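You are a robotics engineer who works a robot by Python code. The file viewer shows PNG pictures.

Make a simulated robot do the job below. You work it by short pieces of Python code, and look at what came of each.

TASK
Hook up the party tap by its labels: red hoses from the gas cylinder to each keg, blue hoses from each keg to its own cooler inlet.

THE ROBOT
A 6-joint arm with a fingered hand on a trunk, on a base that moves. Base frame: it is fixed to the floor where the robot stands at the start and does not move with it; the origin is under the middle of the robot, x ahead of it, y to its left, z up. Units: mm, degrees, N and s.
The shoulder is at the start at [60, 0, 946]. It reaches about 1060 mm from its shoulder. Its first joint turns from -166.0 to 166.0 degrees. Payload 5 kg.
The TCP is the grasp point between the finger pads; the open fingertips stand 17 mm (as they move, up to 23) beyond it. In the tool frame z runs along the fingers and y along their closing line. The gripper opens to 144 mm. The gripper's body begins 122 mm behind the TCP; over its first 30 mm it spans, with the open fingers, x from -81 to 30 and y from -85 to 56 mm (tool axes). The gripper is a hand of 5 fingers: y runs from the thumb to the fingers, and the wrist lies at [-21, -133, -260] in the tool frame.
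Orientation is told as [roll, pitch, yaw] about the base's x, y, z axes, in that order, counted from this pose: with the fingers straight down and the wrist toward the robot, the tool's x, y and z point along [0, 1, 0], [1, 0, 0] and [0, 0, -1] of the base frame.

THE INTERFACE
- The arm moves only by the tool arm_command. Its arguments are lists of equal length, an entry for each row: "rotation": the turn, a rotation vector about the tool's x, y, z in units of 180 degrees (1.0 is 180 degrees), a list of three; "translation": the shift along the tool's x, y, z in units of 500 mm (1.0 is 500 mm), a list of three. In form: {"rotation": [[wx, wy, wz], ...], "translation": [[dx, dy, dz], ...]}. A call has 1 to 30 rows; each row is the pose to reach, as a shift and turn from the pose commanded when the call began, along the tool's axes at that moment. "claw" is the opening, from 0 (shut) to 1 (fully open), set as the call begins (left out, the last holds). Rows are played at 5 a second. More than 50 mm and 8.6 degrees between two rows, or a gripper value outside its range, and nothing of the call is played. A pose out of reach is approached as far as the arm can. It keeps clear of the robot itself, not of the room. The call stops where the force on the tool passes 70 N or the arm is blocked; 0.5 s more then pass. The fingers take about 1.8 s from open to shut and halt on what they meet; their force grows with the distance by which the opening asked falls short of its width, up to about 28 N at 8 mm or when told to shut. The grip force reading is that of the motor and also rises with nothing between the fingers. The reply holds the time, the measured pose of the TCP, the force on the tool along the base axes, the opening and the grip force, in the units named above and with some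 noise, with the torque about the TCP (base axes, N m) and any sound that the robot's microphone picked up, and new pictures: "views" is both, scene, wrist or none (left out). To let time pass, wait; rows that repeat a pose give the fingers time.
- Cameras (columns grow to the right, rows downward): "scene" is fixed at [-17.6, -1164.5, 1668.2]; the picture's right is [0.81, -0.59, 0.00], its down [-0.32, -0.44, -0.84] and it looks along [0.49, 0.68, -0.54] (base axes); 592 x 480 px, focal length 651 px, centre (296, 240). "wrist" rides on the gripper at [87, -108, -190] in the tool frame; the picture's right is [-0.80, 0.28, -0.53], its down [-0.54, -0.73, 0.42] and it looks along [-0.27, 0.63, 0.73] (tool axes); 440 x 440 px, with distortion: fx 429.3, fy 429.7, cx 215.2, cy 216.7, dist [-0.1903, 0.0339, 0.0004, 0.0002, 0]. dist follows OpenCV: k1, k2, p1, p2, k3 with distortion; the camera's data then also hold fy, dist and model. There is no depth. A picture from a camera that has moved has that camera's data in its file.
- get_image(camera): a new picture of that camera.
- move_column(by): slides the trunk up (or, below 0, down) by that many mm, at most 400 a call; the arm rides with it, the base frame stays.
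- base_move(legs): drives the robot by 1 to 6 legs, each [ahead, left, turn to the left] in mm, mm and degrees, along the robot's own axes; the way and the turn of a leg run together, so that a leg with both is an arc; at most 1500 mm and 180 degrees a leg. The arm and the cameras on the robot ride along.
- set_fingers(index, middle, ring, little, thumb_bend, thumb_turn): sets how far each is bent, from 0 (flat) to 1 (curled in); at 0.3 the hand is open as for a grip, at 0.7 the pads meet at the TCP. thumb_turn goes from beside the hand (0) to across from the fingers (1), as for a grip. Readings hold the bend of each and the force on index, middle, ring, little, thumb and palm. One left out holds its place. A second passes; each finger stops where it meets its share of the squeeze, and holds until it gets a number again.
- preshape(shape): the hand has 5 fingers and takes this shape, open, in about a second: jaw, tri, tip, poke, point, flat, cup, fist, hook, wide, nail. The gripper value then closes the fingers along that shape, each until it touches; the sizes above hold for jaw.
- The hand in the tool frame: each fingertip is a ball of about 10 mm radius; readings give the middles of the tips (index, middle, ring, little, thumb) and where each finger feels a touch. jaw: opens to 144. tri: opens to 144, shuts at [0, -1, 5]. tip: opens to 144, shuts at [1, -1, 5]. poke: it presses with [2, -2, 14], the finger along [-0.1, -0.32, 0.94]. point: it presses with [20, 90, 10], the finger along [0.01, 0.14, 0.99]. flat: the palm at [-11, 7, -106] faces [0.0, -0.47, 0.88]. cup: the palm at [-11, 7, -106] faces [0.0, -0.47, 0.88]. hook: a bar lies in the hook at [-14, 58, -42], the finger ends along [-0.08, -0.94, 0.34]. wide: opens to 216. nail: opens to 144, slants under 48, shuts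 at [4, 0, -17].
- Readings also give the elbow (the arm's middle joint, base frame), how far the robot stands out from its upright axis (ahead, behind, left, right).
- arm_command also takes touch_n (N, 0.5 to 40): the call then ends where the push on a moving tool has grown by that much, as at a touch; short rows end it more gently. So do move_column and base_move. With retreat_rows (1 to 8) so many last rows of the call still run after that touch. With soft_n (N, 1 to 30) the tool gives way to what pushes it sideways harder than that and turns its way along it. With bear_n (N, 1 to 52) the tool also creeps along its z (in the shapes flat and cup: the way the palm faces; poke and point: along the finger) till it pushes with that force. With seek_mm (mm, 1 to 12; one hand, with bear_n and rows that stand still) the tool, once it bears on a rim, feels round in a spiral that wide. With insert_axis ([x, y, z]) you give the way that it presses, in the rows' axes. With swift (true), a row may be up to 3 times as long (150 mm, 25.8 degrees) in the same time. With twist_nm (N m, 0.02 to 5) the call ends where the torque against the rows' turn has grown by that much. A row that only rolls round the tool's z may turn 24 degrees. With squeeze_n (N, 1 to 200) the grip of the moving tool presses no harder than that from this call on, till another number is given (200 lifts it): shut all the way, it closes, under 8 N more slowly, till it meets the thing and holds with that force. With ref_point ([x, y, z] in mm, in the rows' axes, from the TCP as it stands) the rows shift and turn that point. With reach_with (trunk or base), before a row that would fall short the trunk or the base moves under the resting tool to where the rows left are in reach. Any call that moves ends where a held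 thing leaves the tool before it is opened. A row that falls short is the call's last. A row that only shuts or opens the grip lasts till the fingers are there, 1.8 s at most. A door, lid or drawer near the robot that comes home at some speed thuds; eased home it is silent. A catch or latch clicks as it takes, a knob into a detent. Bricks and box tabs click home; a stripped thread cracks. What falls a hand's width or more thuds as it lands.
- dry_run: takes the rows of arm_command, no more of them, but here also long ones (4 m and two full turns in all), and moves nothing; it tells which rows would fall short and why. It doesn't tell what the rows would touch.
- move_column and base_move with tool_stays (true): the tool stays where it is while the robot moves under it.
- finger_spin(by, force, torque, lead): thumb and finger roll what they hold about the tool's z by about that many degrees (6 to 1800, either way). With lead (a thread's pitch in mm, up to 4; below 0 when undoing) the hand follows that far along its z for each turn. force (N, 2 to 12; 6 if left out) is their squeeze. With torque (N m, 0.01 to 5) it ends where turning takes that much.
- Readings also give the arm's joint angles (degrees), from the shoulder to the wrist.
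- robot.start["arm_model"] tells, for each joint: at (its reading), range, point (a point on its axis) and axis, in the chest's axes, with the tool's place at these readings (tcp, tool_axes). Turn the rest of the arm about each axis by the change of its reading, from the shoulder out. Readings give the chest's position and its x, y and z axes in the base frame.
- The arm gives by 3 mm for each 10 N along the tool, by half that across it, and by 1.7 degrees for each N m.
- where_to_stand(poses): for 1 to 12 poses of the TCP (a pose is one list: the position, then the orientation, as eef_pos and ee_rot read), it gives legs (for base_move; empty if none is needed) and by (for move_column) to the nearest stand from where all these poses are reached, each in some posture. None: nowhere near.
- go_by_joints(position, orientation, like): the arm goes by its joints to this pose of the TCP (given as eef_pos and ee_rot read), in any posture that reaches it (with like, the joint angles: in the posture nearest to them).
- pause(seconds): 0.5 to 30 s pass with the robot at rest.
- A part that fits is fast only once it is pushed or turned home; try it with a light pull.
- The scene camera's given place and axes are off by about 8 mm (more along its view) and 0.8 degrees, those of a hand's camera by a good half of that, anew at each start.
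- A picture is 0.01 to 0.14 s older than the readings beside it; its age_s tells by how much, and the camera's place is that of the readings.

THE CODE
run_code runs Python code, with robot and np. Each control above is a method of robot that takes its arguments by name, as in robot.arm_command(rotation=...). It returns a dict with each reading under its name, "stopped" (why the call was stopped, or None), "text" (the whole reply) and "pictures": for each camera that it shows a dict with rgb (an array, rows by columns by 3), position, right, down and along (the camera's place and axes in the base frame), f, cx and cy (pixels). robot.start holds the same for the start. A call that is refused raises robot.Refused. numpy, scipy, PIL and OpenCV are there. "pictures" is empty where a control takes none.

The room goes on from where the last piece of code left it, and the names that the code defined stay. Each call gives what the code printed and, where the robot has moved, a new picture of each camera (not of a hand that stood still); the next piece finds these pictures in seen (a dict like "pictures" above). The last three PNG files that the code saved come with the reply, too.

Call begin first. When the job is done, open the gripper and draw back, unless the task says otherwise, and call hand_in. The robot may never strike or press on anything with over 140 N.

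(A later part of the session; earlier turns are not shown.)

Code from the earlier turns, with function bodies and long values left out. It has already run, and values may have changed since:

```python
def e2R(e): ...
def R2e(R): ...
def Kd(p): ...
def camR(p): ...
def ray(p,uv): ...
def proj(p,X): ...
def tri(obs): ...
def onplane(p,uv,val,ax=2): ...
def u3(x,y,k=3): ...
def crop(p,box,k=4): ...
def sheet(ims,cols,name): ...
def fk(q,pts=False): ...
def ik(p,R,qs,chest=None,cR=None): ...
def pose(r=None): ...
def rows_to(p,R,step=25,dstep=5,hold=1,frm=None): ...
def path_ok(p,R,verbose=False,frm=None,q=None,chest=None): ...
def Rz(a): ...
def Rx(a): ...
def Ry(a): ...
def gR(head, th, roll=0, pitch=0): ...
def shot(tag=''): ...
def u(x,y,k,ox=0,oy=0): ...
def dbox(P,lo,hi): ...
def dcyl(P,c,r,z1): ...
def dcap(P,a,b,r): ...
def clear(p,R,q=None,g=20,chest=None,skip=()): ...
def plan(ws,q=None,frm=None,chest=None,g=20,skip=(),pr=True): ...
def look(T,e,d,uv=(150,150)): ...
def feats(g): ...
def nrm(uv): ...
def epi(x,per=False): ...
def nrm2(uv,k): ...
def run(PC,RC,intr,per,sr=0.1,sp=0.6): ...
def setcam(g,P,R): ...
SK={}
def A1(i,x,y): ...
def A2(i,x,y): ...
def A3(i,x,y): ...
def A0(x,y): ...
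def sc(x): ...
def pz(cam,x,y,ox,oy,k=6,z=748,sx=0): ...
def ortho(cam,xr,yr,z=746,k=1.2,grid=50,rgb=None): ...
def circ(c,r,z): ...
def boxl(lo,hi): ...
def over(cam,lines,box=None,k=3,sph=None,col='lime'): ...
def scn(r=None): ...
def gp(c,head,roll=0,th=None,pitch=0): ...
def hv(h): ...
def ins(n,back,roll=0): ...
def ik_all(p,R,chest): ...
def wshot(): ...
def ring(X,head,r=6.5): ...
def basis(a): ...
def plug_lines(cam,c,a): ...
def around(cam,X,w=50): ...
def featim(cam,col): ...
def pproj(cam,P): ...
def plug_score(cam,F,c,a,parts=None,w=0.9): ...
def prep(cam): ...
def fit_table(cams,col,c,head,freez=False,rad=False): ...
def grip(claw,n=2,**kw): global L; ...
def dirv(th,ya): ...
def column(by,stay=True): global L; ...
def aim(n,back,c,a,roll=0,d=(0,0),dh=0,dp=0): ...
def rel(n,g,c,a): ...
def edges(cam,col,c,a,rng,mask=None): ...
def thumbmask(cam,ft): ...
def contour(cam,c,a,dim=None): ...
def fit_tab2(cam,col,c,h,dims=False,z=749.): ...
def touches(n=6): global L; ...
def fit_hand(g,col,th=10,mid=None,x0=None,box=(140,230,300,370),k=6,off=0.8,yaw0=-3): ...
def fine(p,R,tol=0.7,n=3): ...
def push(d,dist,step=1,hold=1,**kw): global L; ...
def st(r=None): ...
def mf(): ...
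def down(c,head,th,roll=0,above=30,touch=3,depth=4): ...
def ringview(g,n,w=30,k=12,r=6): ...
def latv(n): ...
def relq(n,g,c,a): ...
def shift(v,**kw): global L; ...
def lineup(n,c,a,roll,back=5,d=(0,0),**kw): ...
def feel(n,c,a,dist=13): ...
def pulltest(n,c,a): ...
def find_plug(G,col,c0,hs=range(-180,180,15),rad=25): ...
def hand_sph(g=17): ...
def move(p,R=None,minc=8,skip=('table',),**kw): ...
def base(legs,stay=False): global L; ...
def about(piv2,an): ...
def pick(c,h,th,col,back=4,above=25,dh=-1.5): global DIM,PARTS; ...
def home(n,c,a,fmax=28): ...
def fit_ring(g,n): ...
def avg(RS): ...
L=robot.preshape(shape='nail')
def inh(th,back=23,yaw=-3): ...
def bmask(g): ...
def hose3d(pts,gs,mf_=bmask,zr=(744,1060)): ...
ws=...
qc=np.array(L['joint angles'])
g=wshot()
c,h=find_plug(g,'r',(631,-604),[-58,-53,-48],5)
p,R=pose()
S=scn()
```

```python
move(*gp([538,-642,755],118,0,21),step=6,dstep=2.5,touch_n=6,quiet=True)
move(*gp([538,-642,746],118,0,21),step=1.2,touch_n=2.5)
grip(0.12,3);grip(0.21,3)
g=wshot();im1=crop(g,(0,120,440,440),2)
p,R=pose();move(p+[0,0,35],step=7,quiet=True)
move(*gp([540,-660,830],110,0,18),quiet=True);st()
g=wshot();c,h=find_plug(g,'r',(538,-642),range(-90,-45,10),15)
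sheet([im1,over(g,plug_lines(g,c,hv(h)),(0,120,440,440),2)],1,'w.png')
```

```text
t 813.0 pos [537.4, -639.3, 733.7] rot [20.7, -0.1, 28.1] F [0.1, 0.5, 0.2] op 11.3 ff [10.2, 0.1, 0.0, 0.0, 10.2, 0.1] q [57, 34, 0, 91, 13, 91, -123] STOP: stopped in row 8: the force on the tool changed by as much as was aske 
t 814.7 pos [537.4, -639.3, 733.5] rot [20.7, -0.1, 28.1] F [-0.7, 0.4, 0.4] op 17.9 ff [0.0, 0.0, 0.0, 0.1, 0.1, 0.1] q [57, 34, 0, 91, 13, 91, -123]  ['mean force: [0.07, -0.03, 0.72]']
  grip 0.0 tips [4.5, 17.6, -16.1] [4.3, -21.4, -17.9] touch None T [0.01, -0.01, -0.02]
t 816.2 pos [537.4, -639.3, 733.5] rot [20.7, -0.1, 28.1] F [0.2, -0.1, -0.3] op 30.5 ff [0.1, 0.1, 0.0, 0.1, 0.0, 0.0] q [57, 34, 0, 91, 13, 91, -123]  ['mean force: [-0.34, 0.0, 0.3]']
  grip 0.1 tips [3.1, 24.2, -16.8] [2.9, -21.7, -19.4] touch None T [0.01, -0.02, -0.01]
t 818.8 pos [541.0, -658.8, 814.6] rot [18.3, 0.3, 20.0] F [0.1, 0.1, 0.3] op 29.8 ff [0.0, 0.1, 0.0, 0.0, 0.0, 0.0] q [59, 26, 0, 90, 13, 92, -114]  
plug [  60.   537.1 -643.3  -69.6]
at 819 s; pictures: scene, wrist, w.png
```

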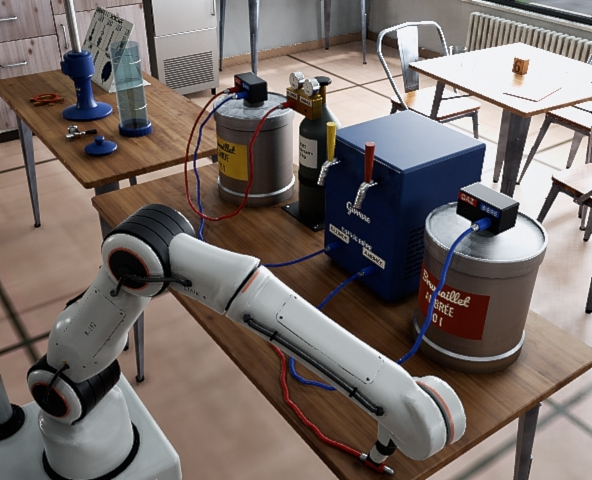

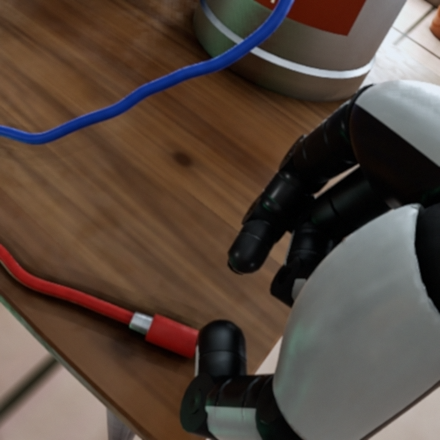

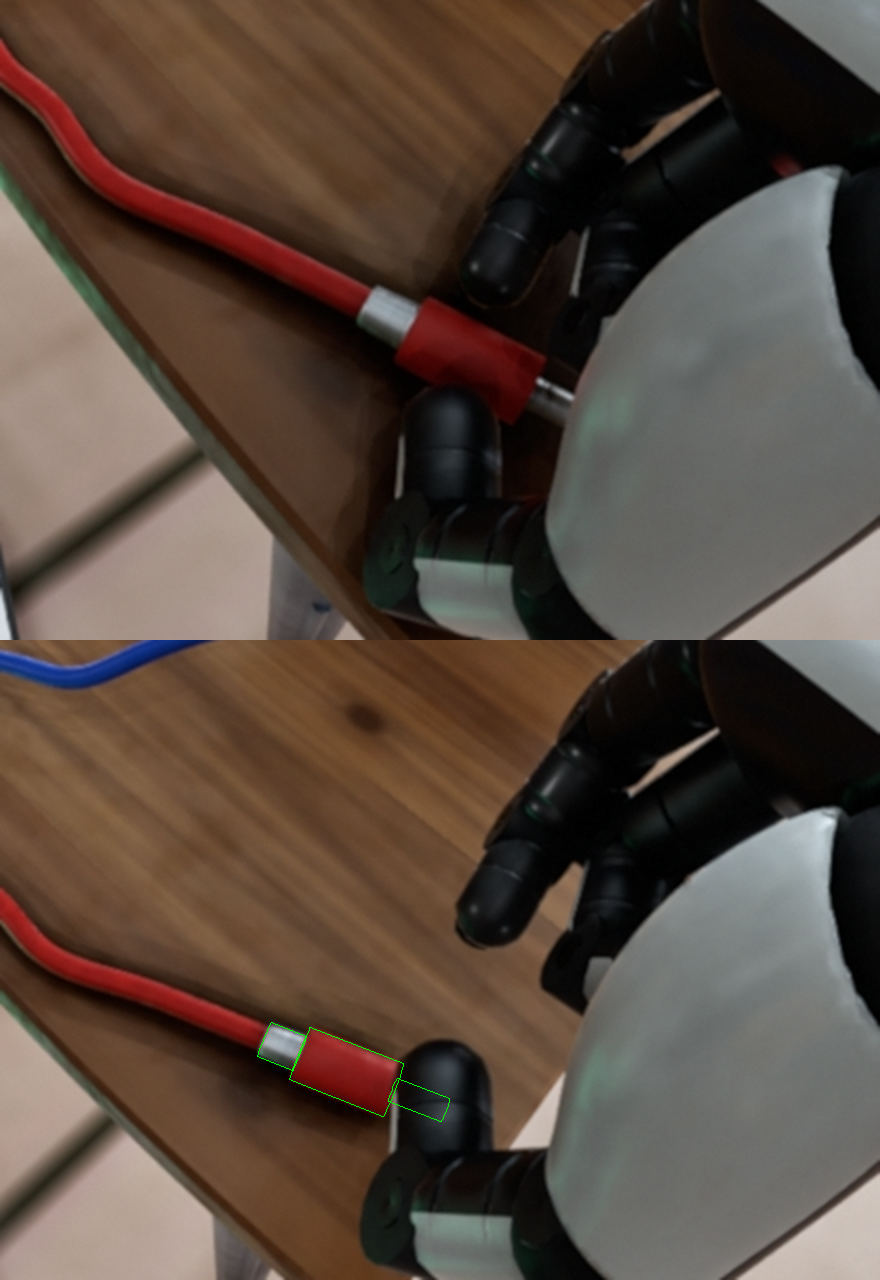

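```python
ws=[gp([535,-650,880],90,0,15),gp([530,-640,890],40,0,15),gp([525,-630,880],-10,0,22),gp([520,-620,840],-50,0,24),gp(c-25*hv(h)+[0,0,55],h,0,24)]
res=plan(ws+[gp(c-4*hv(h),h,0,25),gp(c+[0,10,120],h,0,22),gp([545,-560,950],-35,0,20)],g=26,skip=('table',))
for th in(12,18,24):
    c_,a_=inh(th,4);row=[]
    for roll in(-35,-25,-18,-10,0):
        p,R=aim('kegAgas',-19,c_,a_,roll)
        cl=clear(p,R,None,20,None,('table',))[0];row.append('%d:%.0f%s%d'%(roll,cl[0],cl[1][-4:],cl[2]))
    print(th,row)
```

```text
[ 536.5  -649.82  865.04] [15.  0. -0.] err 0.0 jump 7 m5 76 [ 60.  11.   0. 103.  22.  76. -96.] (np.float64(90.0), 'hoseA', 2)
[ 531.1  -641.03  875.04] [ 15.   0. -50.] err 0.0 jump 14 m5 35 [ 52. -10.   0. 125.  18.  35. -26.] (np.float64(101.3), 'hoseA', 1)
[ 526.71 -631.82  865.17] [  22.   -0. -100.] err 0.0 jump 20 m5 26 [ 32. -14.   0. 133. -59.  44.  97.] (np.float64(92.3), 'hoseA', 5)
[ 520.47 -622.89  825.25] [  24.    0. -140.] err 0.0 jump 9 m5 50 [ 19.   2.   0. 123. -70.  79. 131.] (np.float64(63.5), 'hoseA', 5)
[ 527.87 -622.71  789.25] [  24.    0. -160.] err 0.0 jump 4 m5 83 [ 18.  15.   0. 112. -68.  91. 141.] (np.float64(45.8), 'hoseA', 6)
[ 535.28 -642.63  734.29] [  25.    0. -160.] err 0.0 jump 4 m5 84 [ 20.  22.   0. 112. -67.  84. 148.] (np.float64(31.3), 'hoseA', 21)
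[ 536.41 -635.65  854.17] [  22.    0. -160.] err 0.0 jump 5 m5 88 [ 20.  13.   0. 105. -70. 101. 127.] (np.float64(42.0), 'hoseA', 7)
[ 545.35 -562.08  935.11] [  20.    0. -125.] err 0.0 jump 5 m5 90 [ 12.  -9.   0. 117. -70.  90. 105.] (np.float64(60.1), 'hoseA', 5)
12 ['-35:-22tapA22', '-25:4cplA1', '-18:4cplA1', '-10:4cplA1', '0:2ugAb1']
18 ['-35:-11tapA22', '-25:5cplA0', '-18:5cplA0', '-10:5cplA0', '0:3ugAb1']
24 ['-35:5tapA22', '-25:6cplA0', '-18:6cplA0', '-10:6cplA0', '0:3ugAb1']
at 819 s; pictures: none, as the robot has not moved
```

```python
for w in ws: move(*w,quiet=True,touch_n=8,step=25,dstep=5)
st();g=wshot();c,h=find_plug(g,'r',c[:2],[h-5,h,h+5],5)
im1=over(g,plug_lines(g,c,hv(h)),(60,200,320,400),3)
r=pick(c,h,24,'r',back=5)
sheet([im1,r[3]] if r else [im1],1,'w.png')
```

```text
t 831.7 pos [528.3, -623.1, 788.9] rot [23.6, 0.3, -159.7] F [1.3, -0.4, 0.3] op 29.8 ff [0.0, 0.0, 0.0, 0.0, 0.1, 0.1] q [19, 15, 0, 112, -67, 91, 140]  
plug [  74.   539.4 -641.9  -70.3]
t 836.7 pos [537.8, -638.8, 734.9] rot [24.2, -0.3, -161.4] F [0.8, -0.2, -0.5] op 30.2 ff [0.1, 0.1, 0.0, 0.0, 0.2, 0.0] q [20, 23, 0, 110, -67, 86, 147] STOP: stopped in row 7: the force on the tool changed by as much as was aske 
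 tips z [750.9, 753.3] touch None []
t 837.8 pos [537.9, -639.0, 734.0] rot [24.2, -0.2, -161.4] F [-0.2, -0.6, 1.5] op 30.4 ff [1.1, 0.0, 0.1, 0.1, 0.8, 0.0] q [20, 23, 0, 110, -66, 86, 147]  ['mean force: [0.09, -0.74, 1.7]']
[[-3.6, 17.7, -6.4], None, None, None, [-2.7, -19.1, -7.0]]
t 839.5 pos [538.0, -638.9, 733.9] rot [24.2, -0.2, -161.4] F [0.3, 0.5, 1.1] op 11.7 ff [4.7, 0.1, 0.0, 0.1, 4.7, 0.0] q [20, 23, 0, 110, -66, 86, 147]  ['mean force: [0.13, -0.09, 1.0]']
  grip 5.8 tips [4.8, 15.1, -15.5] [2.8, -19.8, -18.2] touch [[3.5, 7.0, -13.6], None, None, None, [1.2, -10.9, -15.3]] T [-0.01, 0.0, 0.01]
t 840.7 pos [538.0, -638.9, 734.0] rot [24.2, -0.2, -161.4] F [0.6, -0.3, 1.9] op 10.4 ff [15.0, 0.0, 0.0, 0.1, 15.0, 0.1] q [20, 23, 0, 110, -66, 86, 147]  ['mean force: [-0.2, 0.09, 0.92]']
  grip 18.1 tips [3.9, 14.0, -15.9] [3.2, -17.9, -16.9] touch [[2.7, 7.6, -14.5], None, None, None, [1.7, -9.8, -15.2]] T [-0.01, -0.04, -0.01]
inhand x [ 9.01 -0.7   1.99 20.22 -4.3  -0.18 -0.4   0.37 -0.01 -0.36] sd [1.28 0.71] tip [41.76 -5.03  1.84] score 59.6
 world [ 541.79 -641.77  747.19] [ 0.39 -0.92  0.07]
at 841 s; pictures: scene, wrist, w.png
```

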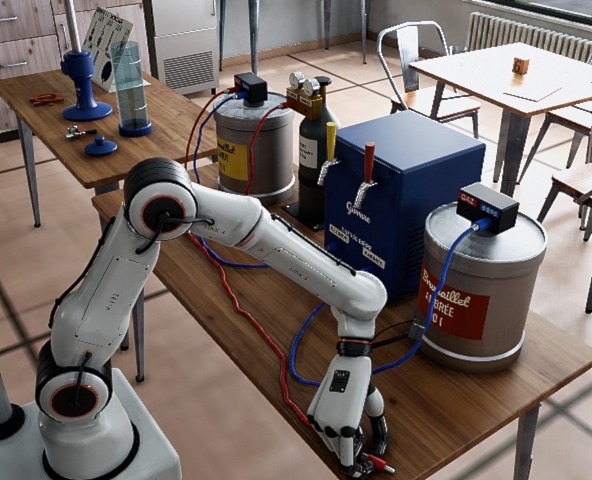

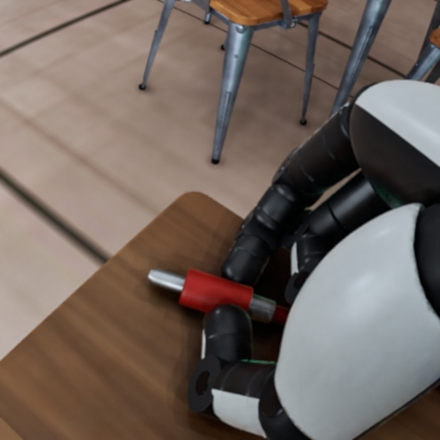

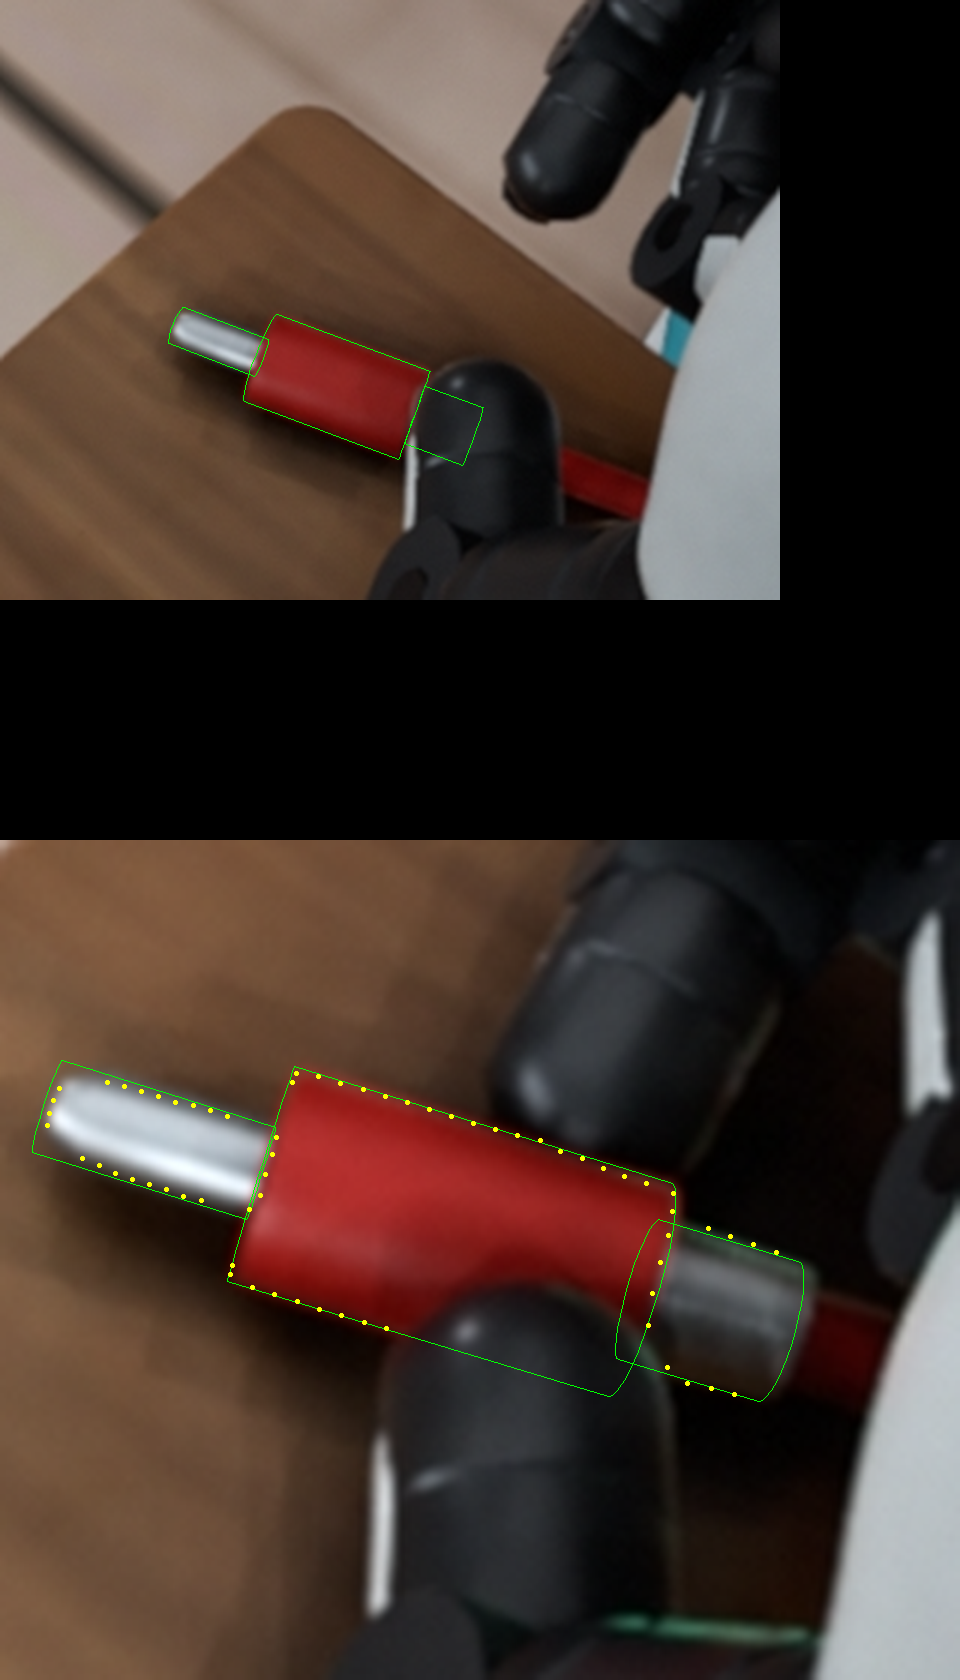

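```python
grip(0,2,squeeze_n=200)
p,R=pose();move(p+[0,0,16],step=6,quiet=True)
for w in [gp([538,-625,840],-68,0,22),gp([550,-545,925],-58,0,20)]: move(*w,step=12,dstep=3,touch_n=8)
column(70,False)
move(*gp([620,-465,1035],-35,-5,18),step=12,dstep=3,touch_n=8)
column(90,True)
g=wshot();r=fit_hand(g,'r',18,x0=r[2],k=4);r[3].save('w.png')
```

```text
t 841.6 pos [538.1, -638.5, 734.9] rot [24.2, -0.2, -161.4] F [-0.5, -0.3, 2.9] op 8.8 ff [21.4, 0.1, 0.0, 0.0, 21.5, 0.0] q [20, 23, 0, 110, -66, 86, 147]  ['mean force: [-0.32, -0.22, 1.95]']
  grip 27.8 tips [4.2, 13.0, -16.0] [3.2, -17.9, -16.9] touch [[3.7, 6.4, -13.4], None, None, None, [1.9, -10.1, -15.2]] T [0.03, 0.02, 0.02]
t 846.3 pos [537.6, -628.2, 825.2] rot [21.8, -0.1, -158.2] F [0.4, -0.3, 0.8] op 8.7 ff [11.0, 0.0, 0.0, 0.0, 11.2, 0.1] q [19, 14, 0, 108, -68, 96, 132]  
t 851.4 pos [550.4, -547.0, 910.2] rot [20.0, 0.1, -148.2] F [-0.2, 0.2, -0.2] op 8.7 ff [11.0, 0.1, 0.1, 0.1, 11.1, 0.0] q [10, 3, 0, 107, -72, 108, 118]  
t 852.8 pos [551.2, -545.8, 980.4] rot [20.0, 0.1, -148.2] F [0.1, -0.4, -0.5] op 8.1 ff [10.4, 0.0, 0.0, 0.0, 9.8, 0.0] q [10, 3, 0, 107, -72, 108, 118]  
  chest [94.6, -305.7, 975.4]
t 858.5 pos [618.4, -469.9, 1019.7] rot [18.1, -4.9, -124.7] F [0.9, 0.3, -0.3] op 7.0 ff [10.7, 0.0, 0.0, 0.0, 10.4, 0.0] q [-2, 4, 0, 102, -78, 110, 104]  
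t 860.5 pos [617.3, -469.5, 1019.4] rot [18.1, -5.0, -124.8] F [-0.5, 0.0, -0.8] op 6.7 ff [12.1, 0.0, 0.0, 0.0, 11.6, 0.0] q [-3, 8, 0, 110, -73, 97, 118]  
  chest [95.1, -306.6, 1066.0]
inhand x [ 8.03 -1.23  1.86 14.37 -0.75 -0.33 -0.39  0.16 -0.19 -0.  ] sd [1.32 0.75] tip [43.65 -3.08  1.13] score 51.9
at 861 s; pictures: scene, wrist, w.png
```

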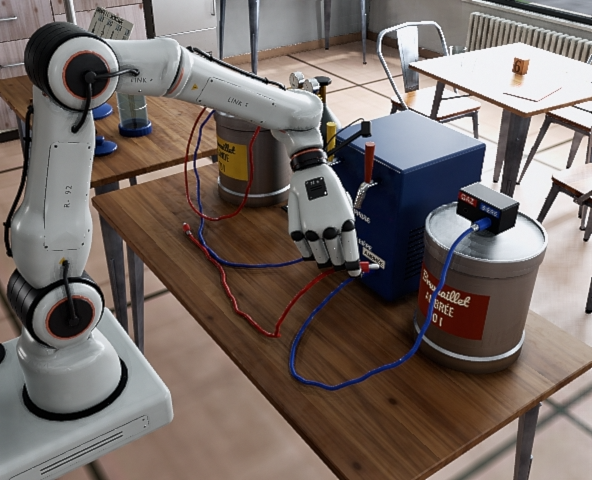

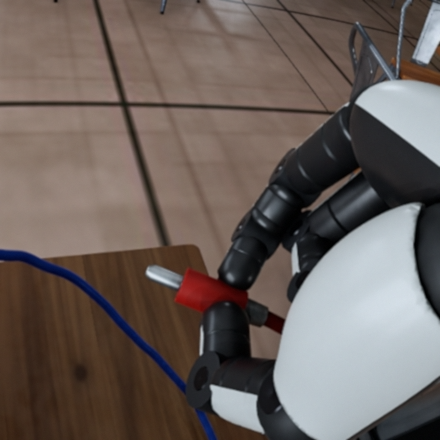

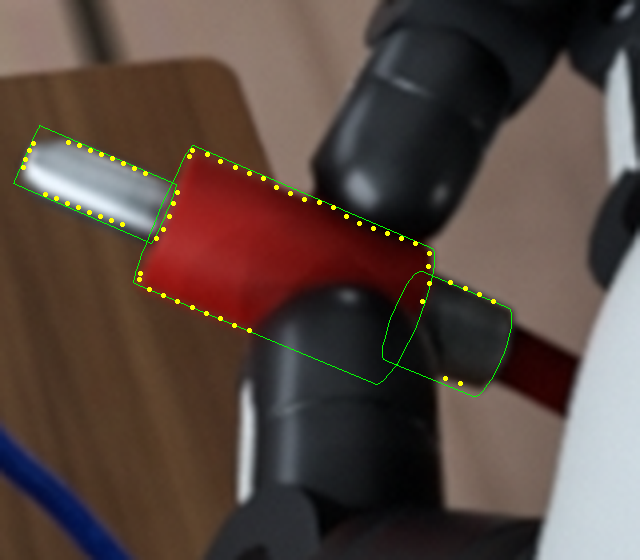

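```python
print(L['touch'],L['fingertips'][0],L['fingertips'][4],L['gripper_force'])
L=robot.pause(seconds=2);st();print(L['touch'],L['fingertips'][0],L['fingertips'][4],L['gripper_force'])
g=wshot();r=fit_hand(g,'r',14,x0=r[2],k=4);r[3].save('w.png');print(r[0],r[1])
```

```text
[[4.0, 5.9, -11.8], None, None, None, [2.8, -8.5, -10.4]] [4.5, 13.6, -14.6] [3.3, -17.5, -16.9] 12.3
t 862.5 pos [618.3, -468.3, 1021.0] rot [18.1, -4.9, -124.8] F [-0.4, 0.4, -0.3] op 6.7 ff [12.1, 0.0, 0.1, 0.1, 11.6, 0.1] q [-3, 8, 0, 110, -73, 97, 118]  ['mean force: [-0.05, -0.16, -0.32]']
[[4.0, 5.7, -12.2], None, None, None, [3.2, -8.1, -10.9]] [4.5, 13.6, -14.6] [3.3, -17.5, -16.9] 12.3
inhand x [ 8.   -1.44  2.12 14.04 -0.96 -0.32 -0.4   0.14 -0.19 -0.04] sd [1.4  0.79] tip [43.83 -3.34  0.7 ] score 51.6
[10.85 -2.78 -7.55] [ 0.97 -0.02  0.24]
at 863 s; pictures: scene, wrist, w.png
```

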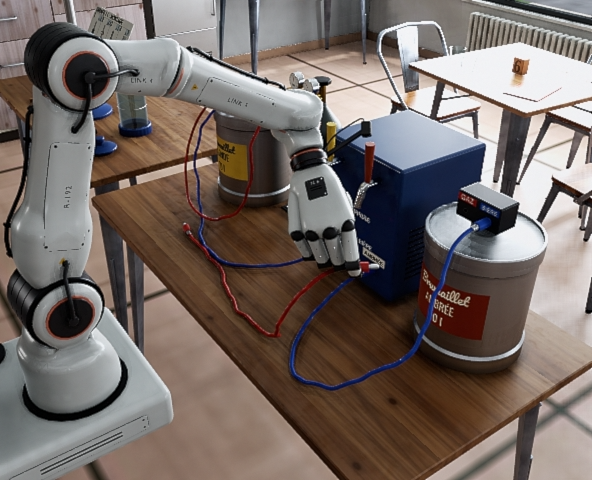

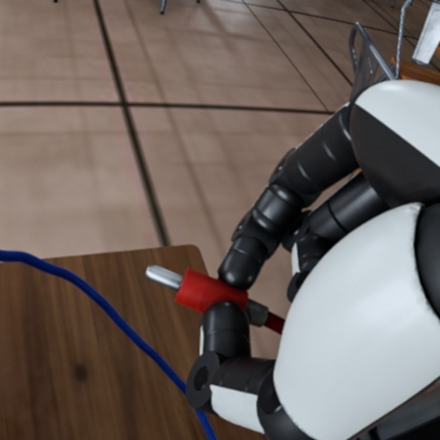

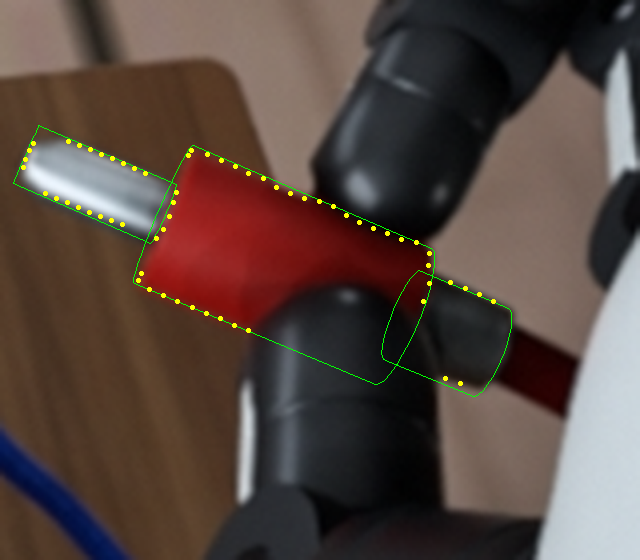

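```python
n='kegAgas';RL=-18;c_,a_=r[0],r[1]
move(*gp([700,-465,1058],-15,-12,15),step=10,dstep=2.5,touch_n=8)
move(*aim(n,80,c_,a_,RL),step=10,dstep=2.5,touch_n=8)
g=wshot();r=fit_hand(g,'r',14,x0=r[2],k=4);r[3].save('w.png');print(L['touch'])
```

```text
t 866.3 pos [699.7, -470.1, 1043.9] rot [15.0, -12.1, -105.0] F [0.2, 0.6, -0.1] op 6.7 ff [12.0, 0.0, 0.0, 0.0, 11.7, 0.0] q [-4, 14, 0, 102, -80, 91, 104]  
t 869.6 pos [773.5, -472.2, 1046.2] rot [14.5, -18.0, -91.4] F [-0.4, 0.2, -0.2] op 6.7 ff [11.9, 0.0, 0.1, 0.0, 11.7, 0.1] q [-4, 19, 0, 97, -85, 82, 102]  
inhand x [ 7.98 -0.88  1.54 18.75 -0.02 -0.61 -0.28 -0.3  -0.14  0.13] sd [1.32 0.75] tip [42.61 -2.44  3.7 ] score 53.6
[[4.2, 6.0, -11.7], None, None, None, [2.5, -9.1, -10.8]]
at 870 s; pictures: scene, wrist, w.png
```

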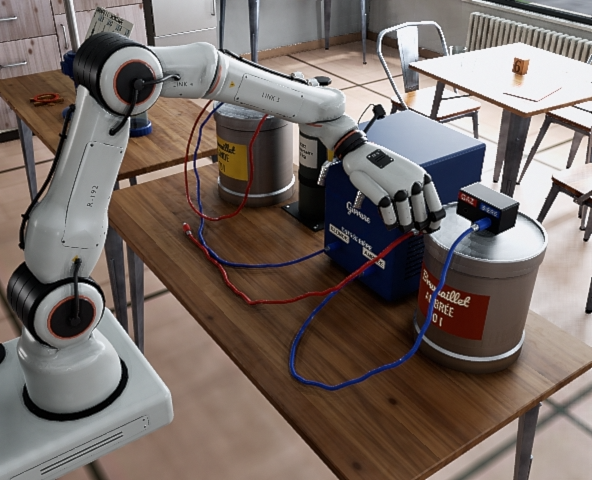

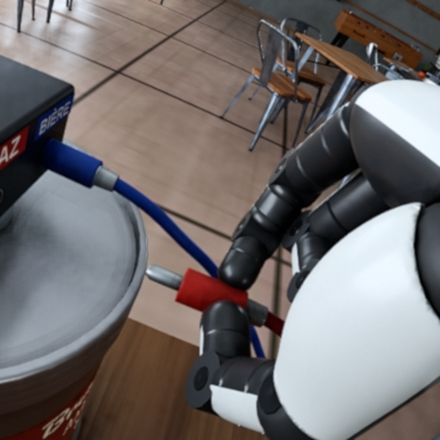

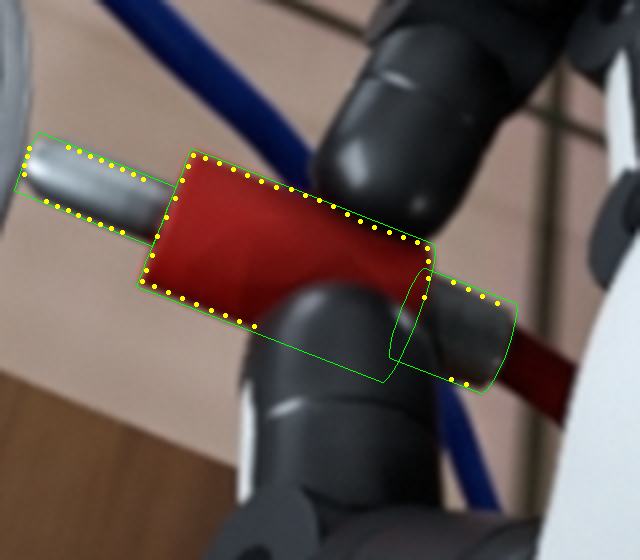

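```python
RS=[r];c_,a_=avg([r]);ims=[];XS=[]
for b in(58,42,28):
    move(*aim(n,b,c_,a_,RL),step=8,touch_n=6,quiet=True)
    g=wshot();r=fit_hand(g,'r',17,x0=r[2],k=3);RS.append(r);ims.append(r[3])
    try:
        X,im=fit_ring(g,n);XS.append(X);ims.append(im.resize((420,420)))
    except Exception as e_: print(e_)
    rel(n,g,c_,a_)
sheet(ims,2,'w.png')
```

```text
avg tip [42.61 -2.44  3.7 ]
inhand x [ 9.02 -0.96  1.53 18.74  0.17 -0.64 -0.13 -0.04 -0.13  0.12] sd [1.3  0.73] tip [42.25 -2.13  3.72] score 53.7
 ring offset depth/left/up [-0.46 -0.01  0.03] score -1.9
 tip depth -60.1 left 0.0 up -1.1 | axis left -0.0 up -0.2 deg
inhand x [ 9.11 -1.06  1.69 18.75  0.19 -0.59 -0.3  -0.25 -0.11  0.06] sd [2.27 1.26] tip [42.08 -2.03  4.17] score 51.8
 ring offset depth/left/up [-0.96  0.09 -0.11] score -0.53
 tip depth -44.1 left 0.8 up -0.3 | axis left -0.1 up -0.0 deg
inhand x [ 8.94 -0.38  1.25 18.77  0.14 -0.65 -0.31 -0.28 -0.17  0.12] sd [1.46 0.82] tip [42.2  -2.27  3.8 ] score 52.4
 ring offset depth/left/up [ 0.74  2.1  -3.19] score 0.01
 tip depth -27.3 left -0.5 up -1.0 | axis left -0.1 up 0.2 deg
at 874 s; pictures: scene, wrist, w.png
```

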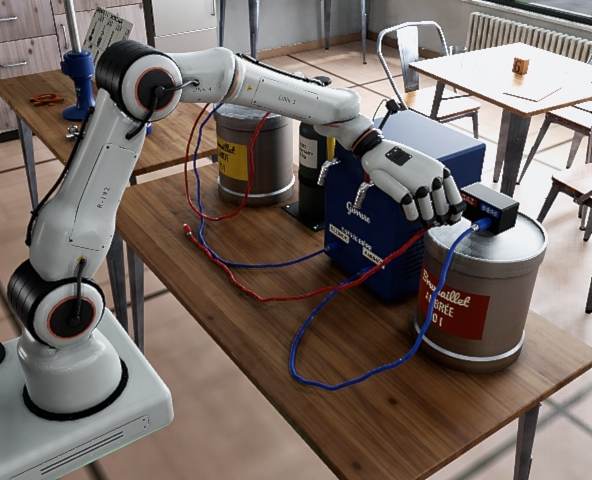

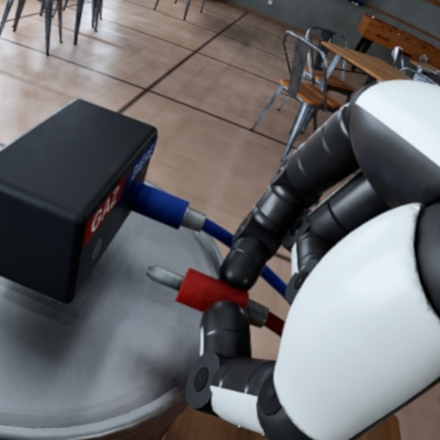

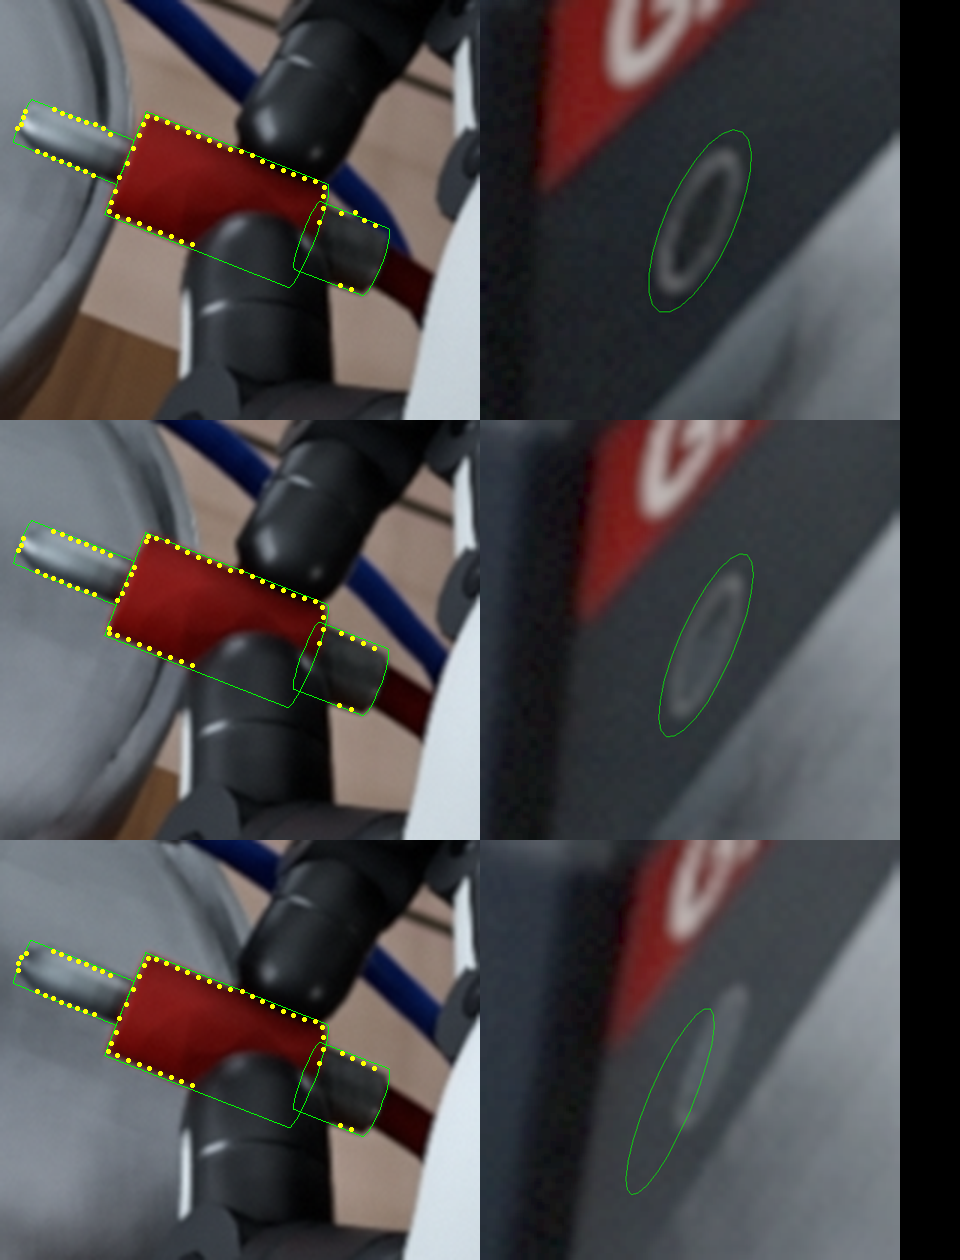

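```python
SK[n]=np.mean(XS[:2],0);c_,a_=avg(RS)
g=lineup(n,c_,a_,RL)
im1=crop(g,(90,200,290,340),4)
g,e=feel(n,c_,a_)
sheet([im1,crop(g,(90,200,290,340),4)],1,'w.png')
```

```text
avg tip [42.28 -2.22  3.85]
 tip depth -4.2 left -0.1 up -0.5 | axis left 0.1 up 0.0 deg
t 880.0 pos [861.0, -472.3, 1047.6] rot [18.9, -17.7, -90.0] F [-0.6, -0.1, -0.5] op 5.9 ff [19.8, 0.0, 0.1, 0.0, 19.8, 0.0] q [-3, 29, 0, 83, -85, 78, 102] STOP: stopped in row 18: the force on the tool changed by as much as was ask 
 tip depth 7.1 left 0.3 up 1.1 | axis left 0.2 up 0.1 deg
   [[2.5, 5.9, -10.3], None, None, None, [1.9, -8.9, -9.3]]
at 880 s; pictures: scene, wrist, w.png
```

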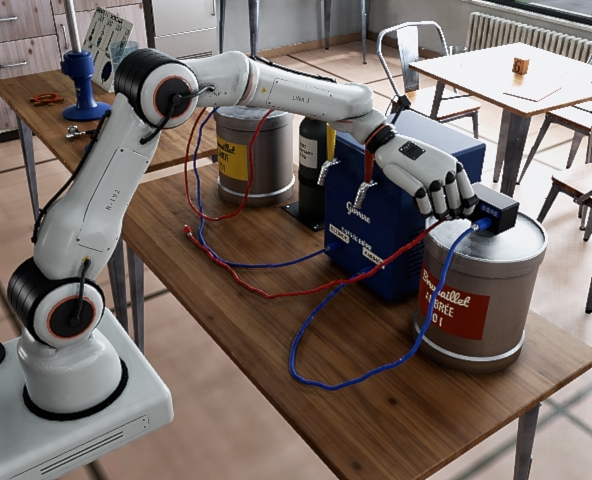

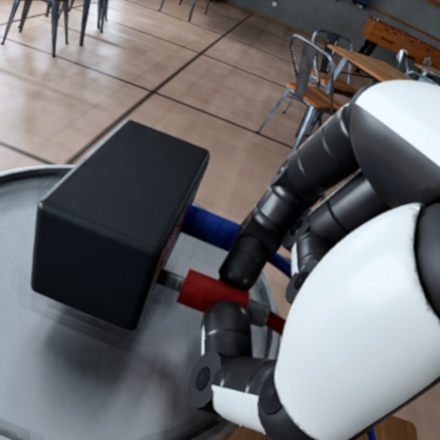

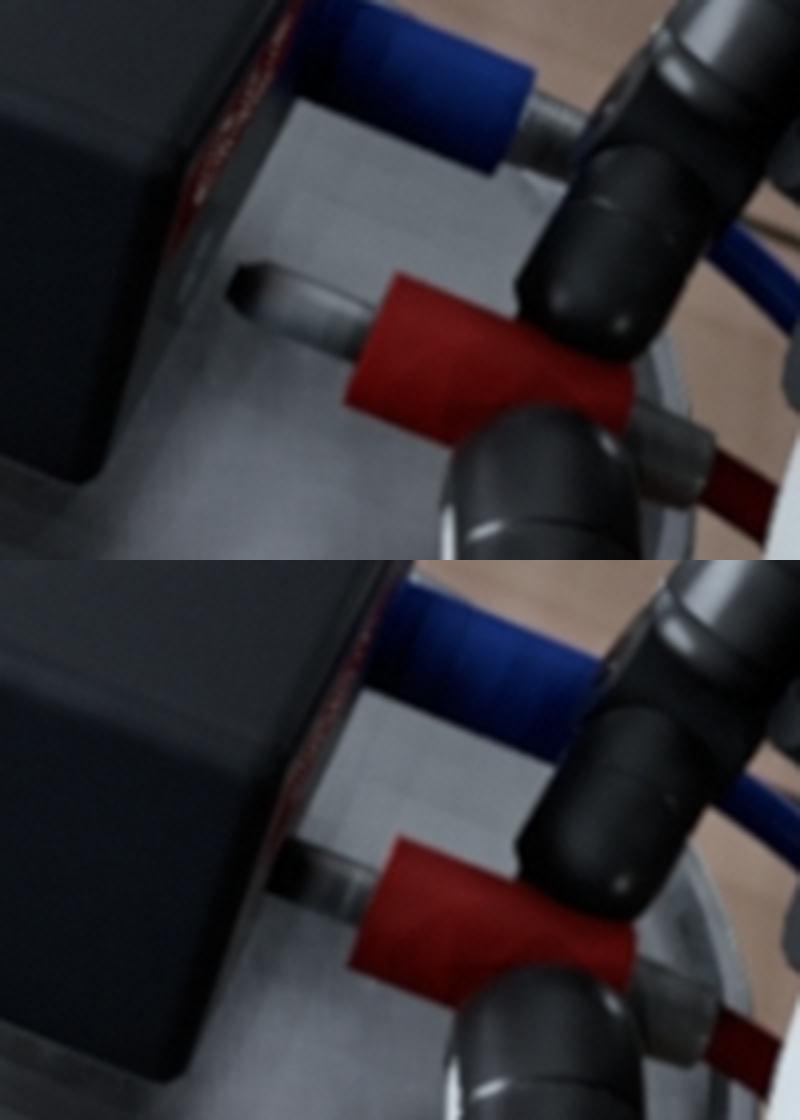

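```python
ok=home(n,c_,a_);print('snap',ok)
g=wshot();im1=crop(g,(90,200,290,340),4)
if ok:
    f_,e=pulltest(n,c_,a_);print(f_,e)
g=wshot();sheet([im1,crop(g,(90,200,290,340),4)],1,'w.png')
```

```text
t 881.3 pos [861.8, -473.4, 1045.8] rot [18.7, -17.8, -90.0] F [-4.6, 2.2, -0.9] op 6.0 ff [24.8, 0.0, 0.0, 0.0, 24.4, 0.1] q [-3, 30, 0, 82, -85, 78, 101]  ['mean force: [-4.98, 0.66, -0.77]']
   rel [ 8.25 -0.43  0.28]
t 882.7 pos [863.2, -472.3, 1046.0] rot [18.7, -17.8, -90.1] F [-3.8, 0.8, -0.2] op 6.0 ff [25.0, 0.1, 0.0, 0.0, 24.5, 0.0] q [-3, 30, 0, 82, -85, 78, 101]  ['mean force: [-3.8, 0.84, 0.05]']
   rel [10.29  0.07 -0.12]
t 884.1 pos [865.9, -473.1, 1045.2] rot [18.7, -17.8, -90.1] F [-4.4, 0.4, -0.7] op 6.0 ff [24.6, 0.0, 0.0, 0.1, 24.6, 0.1] q [-3, 30, 0, 82, -85, 79, 101]  ['mean force: [-4.17, 0.38, -0.01]']
   rel [11.95 -0.46 -0.7 ]
t 885.5 pos [867.3, -472.5, 1046.4] rot [18.7, -17.8, -90.0] F [-6.7, 0.8, -1.1] op 6.0 ff [24.6, 0.0, 0.0, 0.0, 24.7, 0.0] q [-3, 31, 0, 81, -85, 79, 101]  ['mean force: [-5.65, 0.95, -0.97]']
   rel [13.27  0.05  0.28]
t 886.9 pos [867.9, -471.5, 1046.2] rot [18.8, -17.7, -90.0] F [-10.0, 1.2, 0.0] op 6.1 ff [24.7, 0.1, 0.0, 0.1, 24.8, 0.0] q [-3, 31, 0, 81, -85, 79, 101]  ['mean force: [-9.89, 0.82, -0.62]']
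   rel [13.81  0.73 -0.58]
t 888.3 pos [869.6, -473.5, 1046.9] rot [18.7, -17.6, -90.0] F [-13.4, 0.3, -0.7] op 6.1 ff [24.9, 0.1, 0.0, 0.1, 24.9, 0.0] q [-3, 31, 0, 80, -85, 79, 100]  ['mean force: [-13.48, 0.43, -0.76]']
   rel [15.48 -0.27  0.74]
t 889.7 pos [873.0, -472.4, 1046.7] rot [18.8, -17.7, -90.0] F [-13.3, 0.6, -2.2] op 6.3 ff [25.4, 0.1, 0.0, 0.0, 25.8, 0.1] q [-3, 32, 0, 80, -85, 79, 100]  ['mean force: [-12.28, 0.97, -1.06]']
   rel [18.44  0.12  0.31]
t 891.1 pos [872.4, -472.4, 1046.7] rot [18.9, -17.7, -90.2] F [-13.7, 1.0, 0.7] op 6.4 ff [25.6, 0.1, 0.0, 0.0, 25.7, 0.0] q [-3, 32, 0, 79, -85, 79, 100]  ['mean force: [-13.33, 0.85, -0.02]', 'heard: snap']
   rel [19.78 -0.12  0.14]
t 892.5 pos [875.5, -472.5, 1045.8] rot [18.9, -17.7, -90.6] F [-14.9, 0.5, 0.9] op 6.3 ff [26.5, 0.1, 0.0, 0.0, 25.0, 0.0] q [-3, 32, 0, 78, -85, 80, 100]  ['mean force: [-16.2, 0.87, 1.09]']
   rel [21.48  0.53 -0.52]
snap True
t 894.0 pos [875.3, -472.7, 1045.9] rot [18.7, -17.8, -90.3] F [-6.7, 1.4, -0.6] op 6.1 ff [25.6, 0.0, 0.1, 0.0, 25.3, 0.0] q [-3, 32, 0, 79, -85, 80, 100]  ['mean force: [-7.0, 1.22, -1.13]']
t 895.5 pos [874.4, -473.9, 1046.7] rot [18.7, -17.8, -90.2] F [-1.6, -0.5, -2.5] op 6.0 ff [25.1, 0.1, 0.1, 0.0, 24.6, 0.1] q [-3, 32, 0, 79, -85, 79, 100]  ['mean force: [-0.95, -0.43, -2.4]']
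t 897.1 pos [873.9, -473.6, 1046.6] rot [18.7, -17.8, -90.0] F [2.3, 0.2, -1.0] op 6.3 ff [18.8, 0.0, 0.1, 0.1, 19.6, 0.0] q [-3, 32, 0, 80, -85, 79, 100]  ['mean force: [-0.16, 0.17, -0.53]']
t 898.3 pos [874.0, -472.0, 1046.3] rot [18.6, -17.9, -89.8] F [5.3, 0.6, -0.6] op 6.4 ff [24.6, 0.0, 0.0, 0.1, 24.8, 0.0] q [-3, 31, 0, 80, -85, 79, 100]  ['mean force: [4.62, 0.86, -0.57]']
 tip depth 20.5 left 0.9 up 0.1 | axis left 0.3 up -0.1 deg
t 899.4 pos [874.1, -472.2, 1046.5] rot [18.7, -17.8, -90.0] F [-2.5, 1.8, -2.4] op 5.9 ff [24.3, 0.0, 0.0, 0.0, 25.4, 0.0] q [-3, 32, 0, 80, -85, 79, 100]  ['mean force: [-0.86, 1.94, -2.36]']
4.615433741288091 [20.5   0.95  0.12]
at 899 s; pictures: scene, wrist, w.png
```

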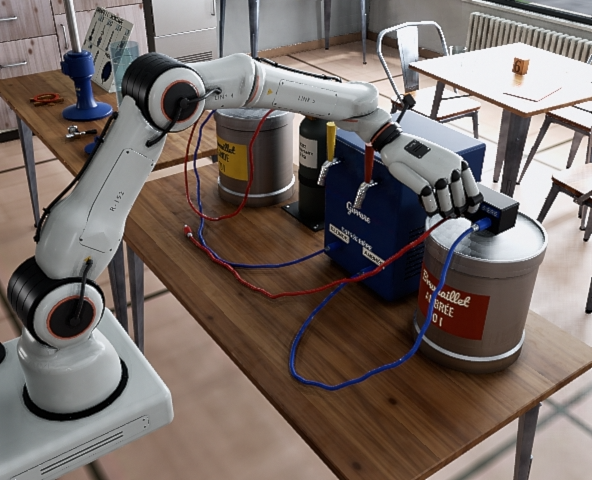

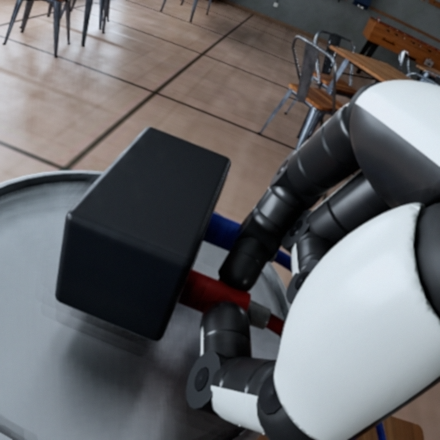

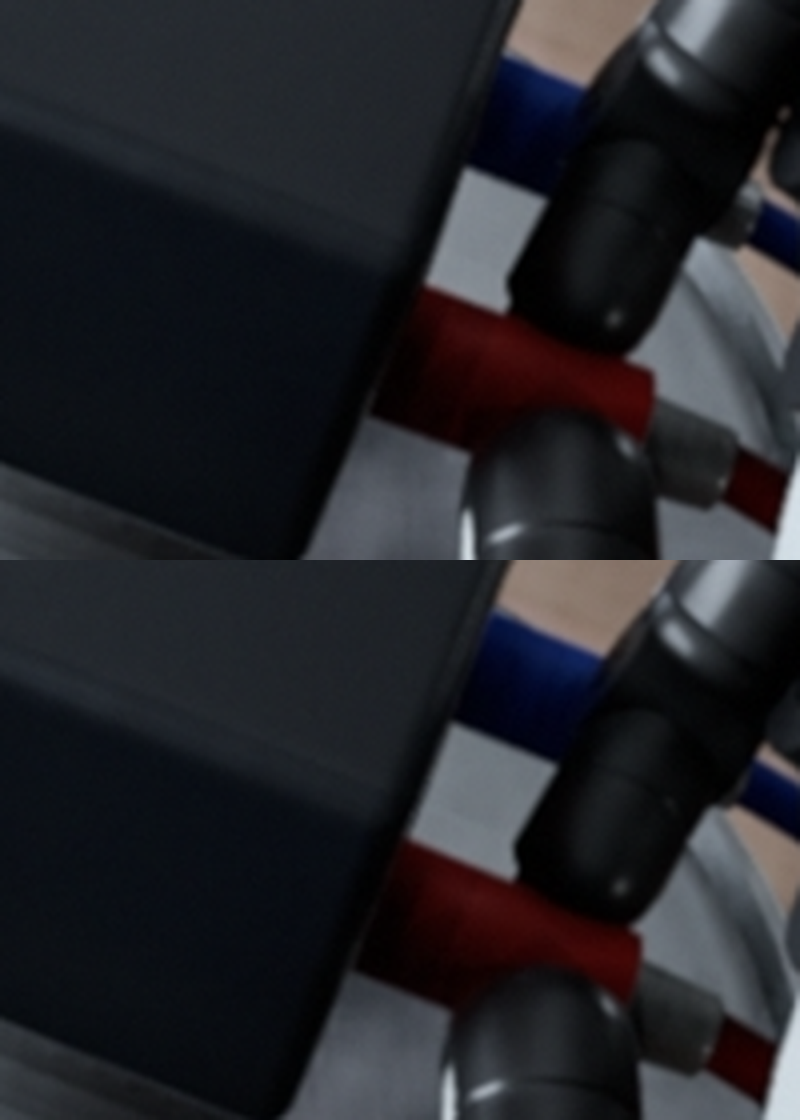

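```python
grip(0.19,4)
p,R=pose()
move(p+[-14,8,30],minc=0,step=6,touch_n=8)
move(p+[-110,8,50],minc=0,step=14,touch_n=8)
move(*gp([640,-400,1110],0,-5,18),quiet=True);st()
g=wshot();S=scn();ortho(S,(400,1050),(-820,620),k=1.0).save('o.png');crop(S,(130,60,560,420),2).save('s.png')
```

```text
t 901.4 pos [873.9, -473.8, 1046.0] rot [18.7, -17.8, -90.1] F [1.1, -0.5, -0.7] op 27.3 ff [0.0, 0.1, 0.0, 0.0, 0.1, 0.0] q [-3, 32, 0, 79, -85, 79, 100]  ['mean force: [-0.36, 0.46, -0.25]']
  grip 0.1 tips [3.3, 23.5, -15.2] [2.8, -25.1, -18.1] touch None T [0.0, -0.01, 0.0]
t 903.3 pos [859.3, -464.7, 1075.6] rot [18.8, -17.8, -90.2] F [-0.8, 1.4, -0.6] op 27.3 ff [0.1, 0.0, 0.0, 0.0, 0.0, 0.1] q [-4, 28, 0, 81, -85, 81, 97]  
t 907.7 pos [765.2, -465.3, 1098.0] rot [18.8, -17.8, -90.1] F [0.1, 0.5, -0.4] op 27.3 ff [0.0, 0.0, 0.0, 0.0, 0.0, 0.1] q [-4, 12, 0, 100, -85, 80, 101]  
t 909.5 pos [639.8, -406.0, 1094.7] rot [17.9, -5.0, -90.0] F [0.3, 0.7, -0.2] op 27.3 ff [0.0, 0.0, 0.0, 0.0, 0.0, 0.0] q [-8, -8, 0, 117, -71, 81, 98]
at 909 s; pictures: scene, wrist, o.png, s.png
```

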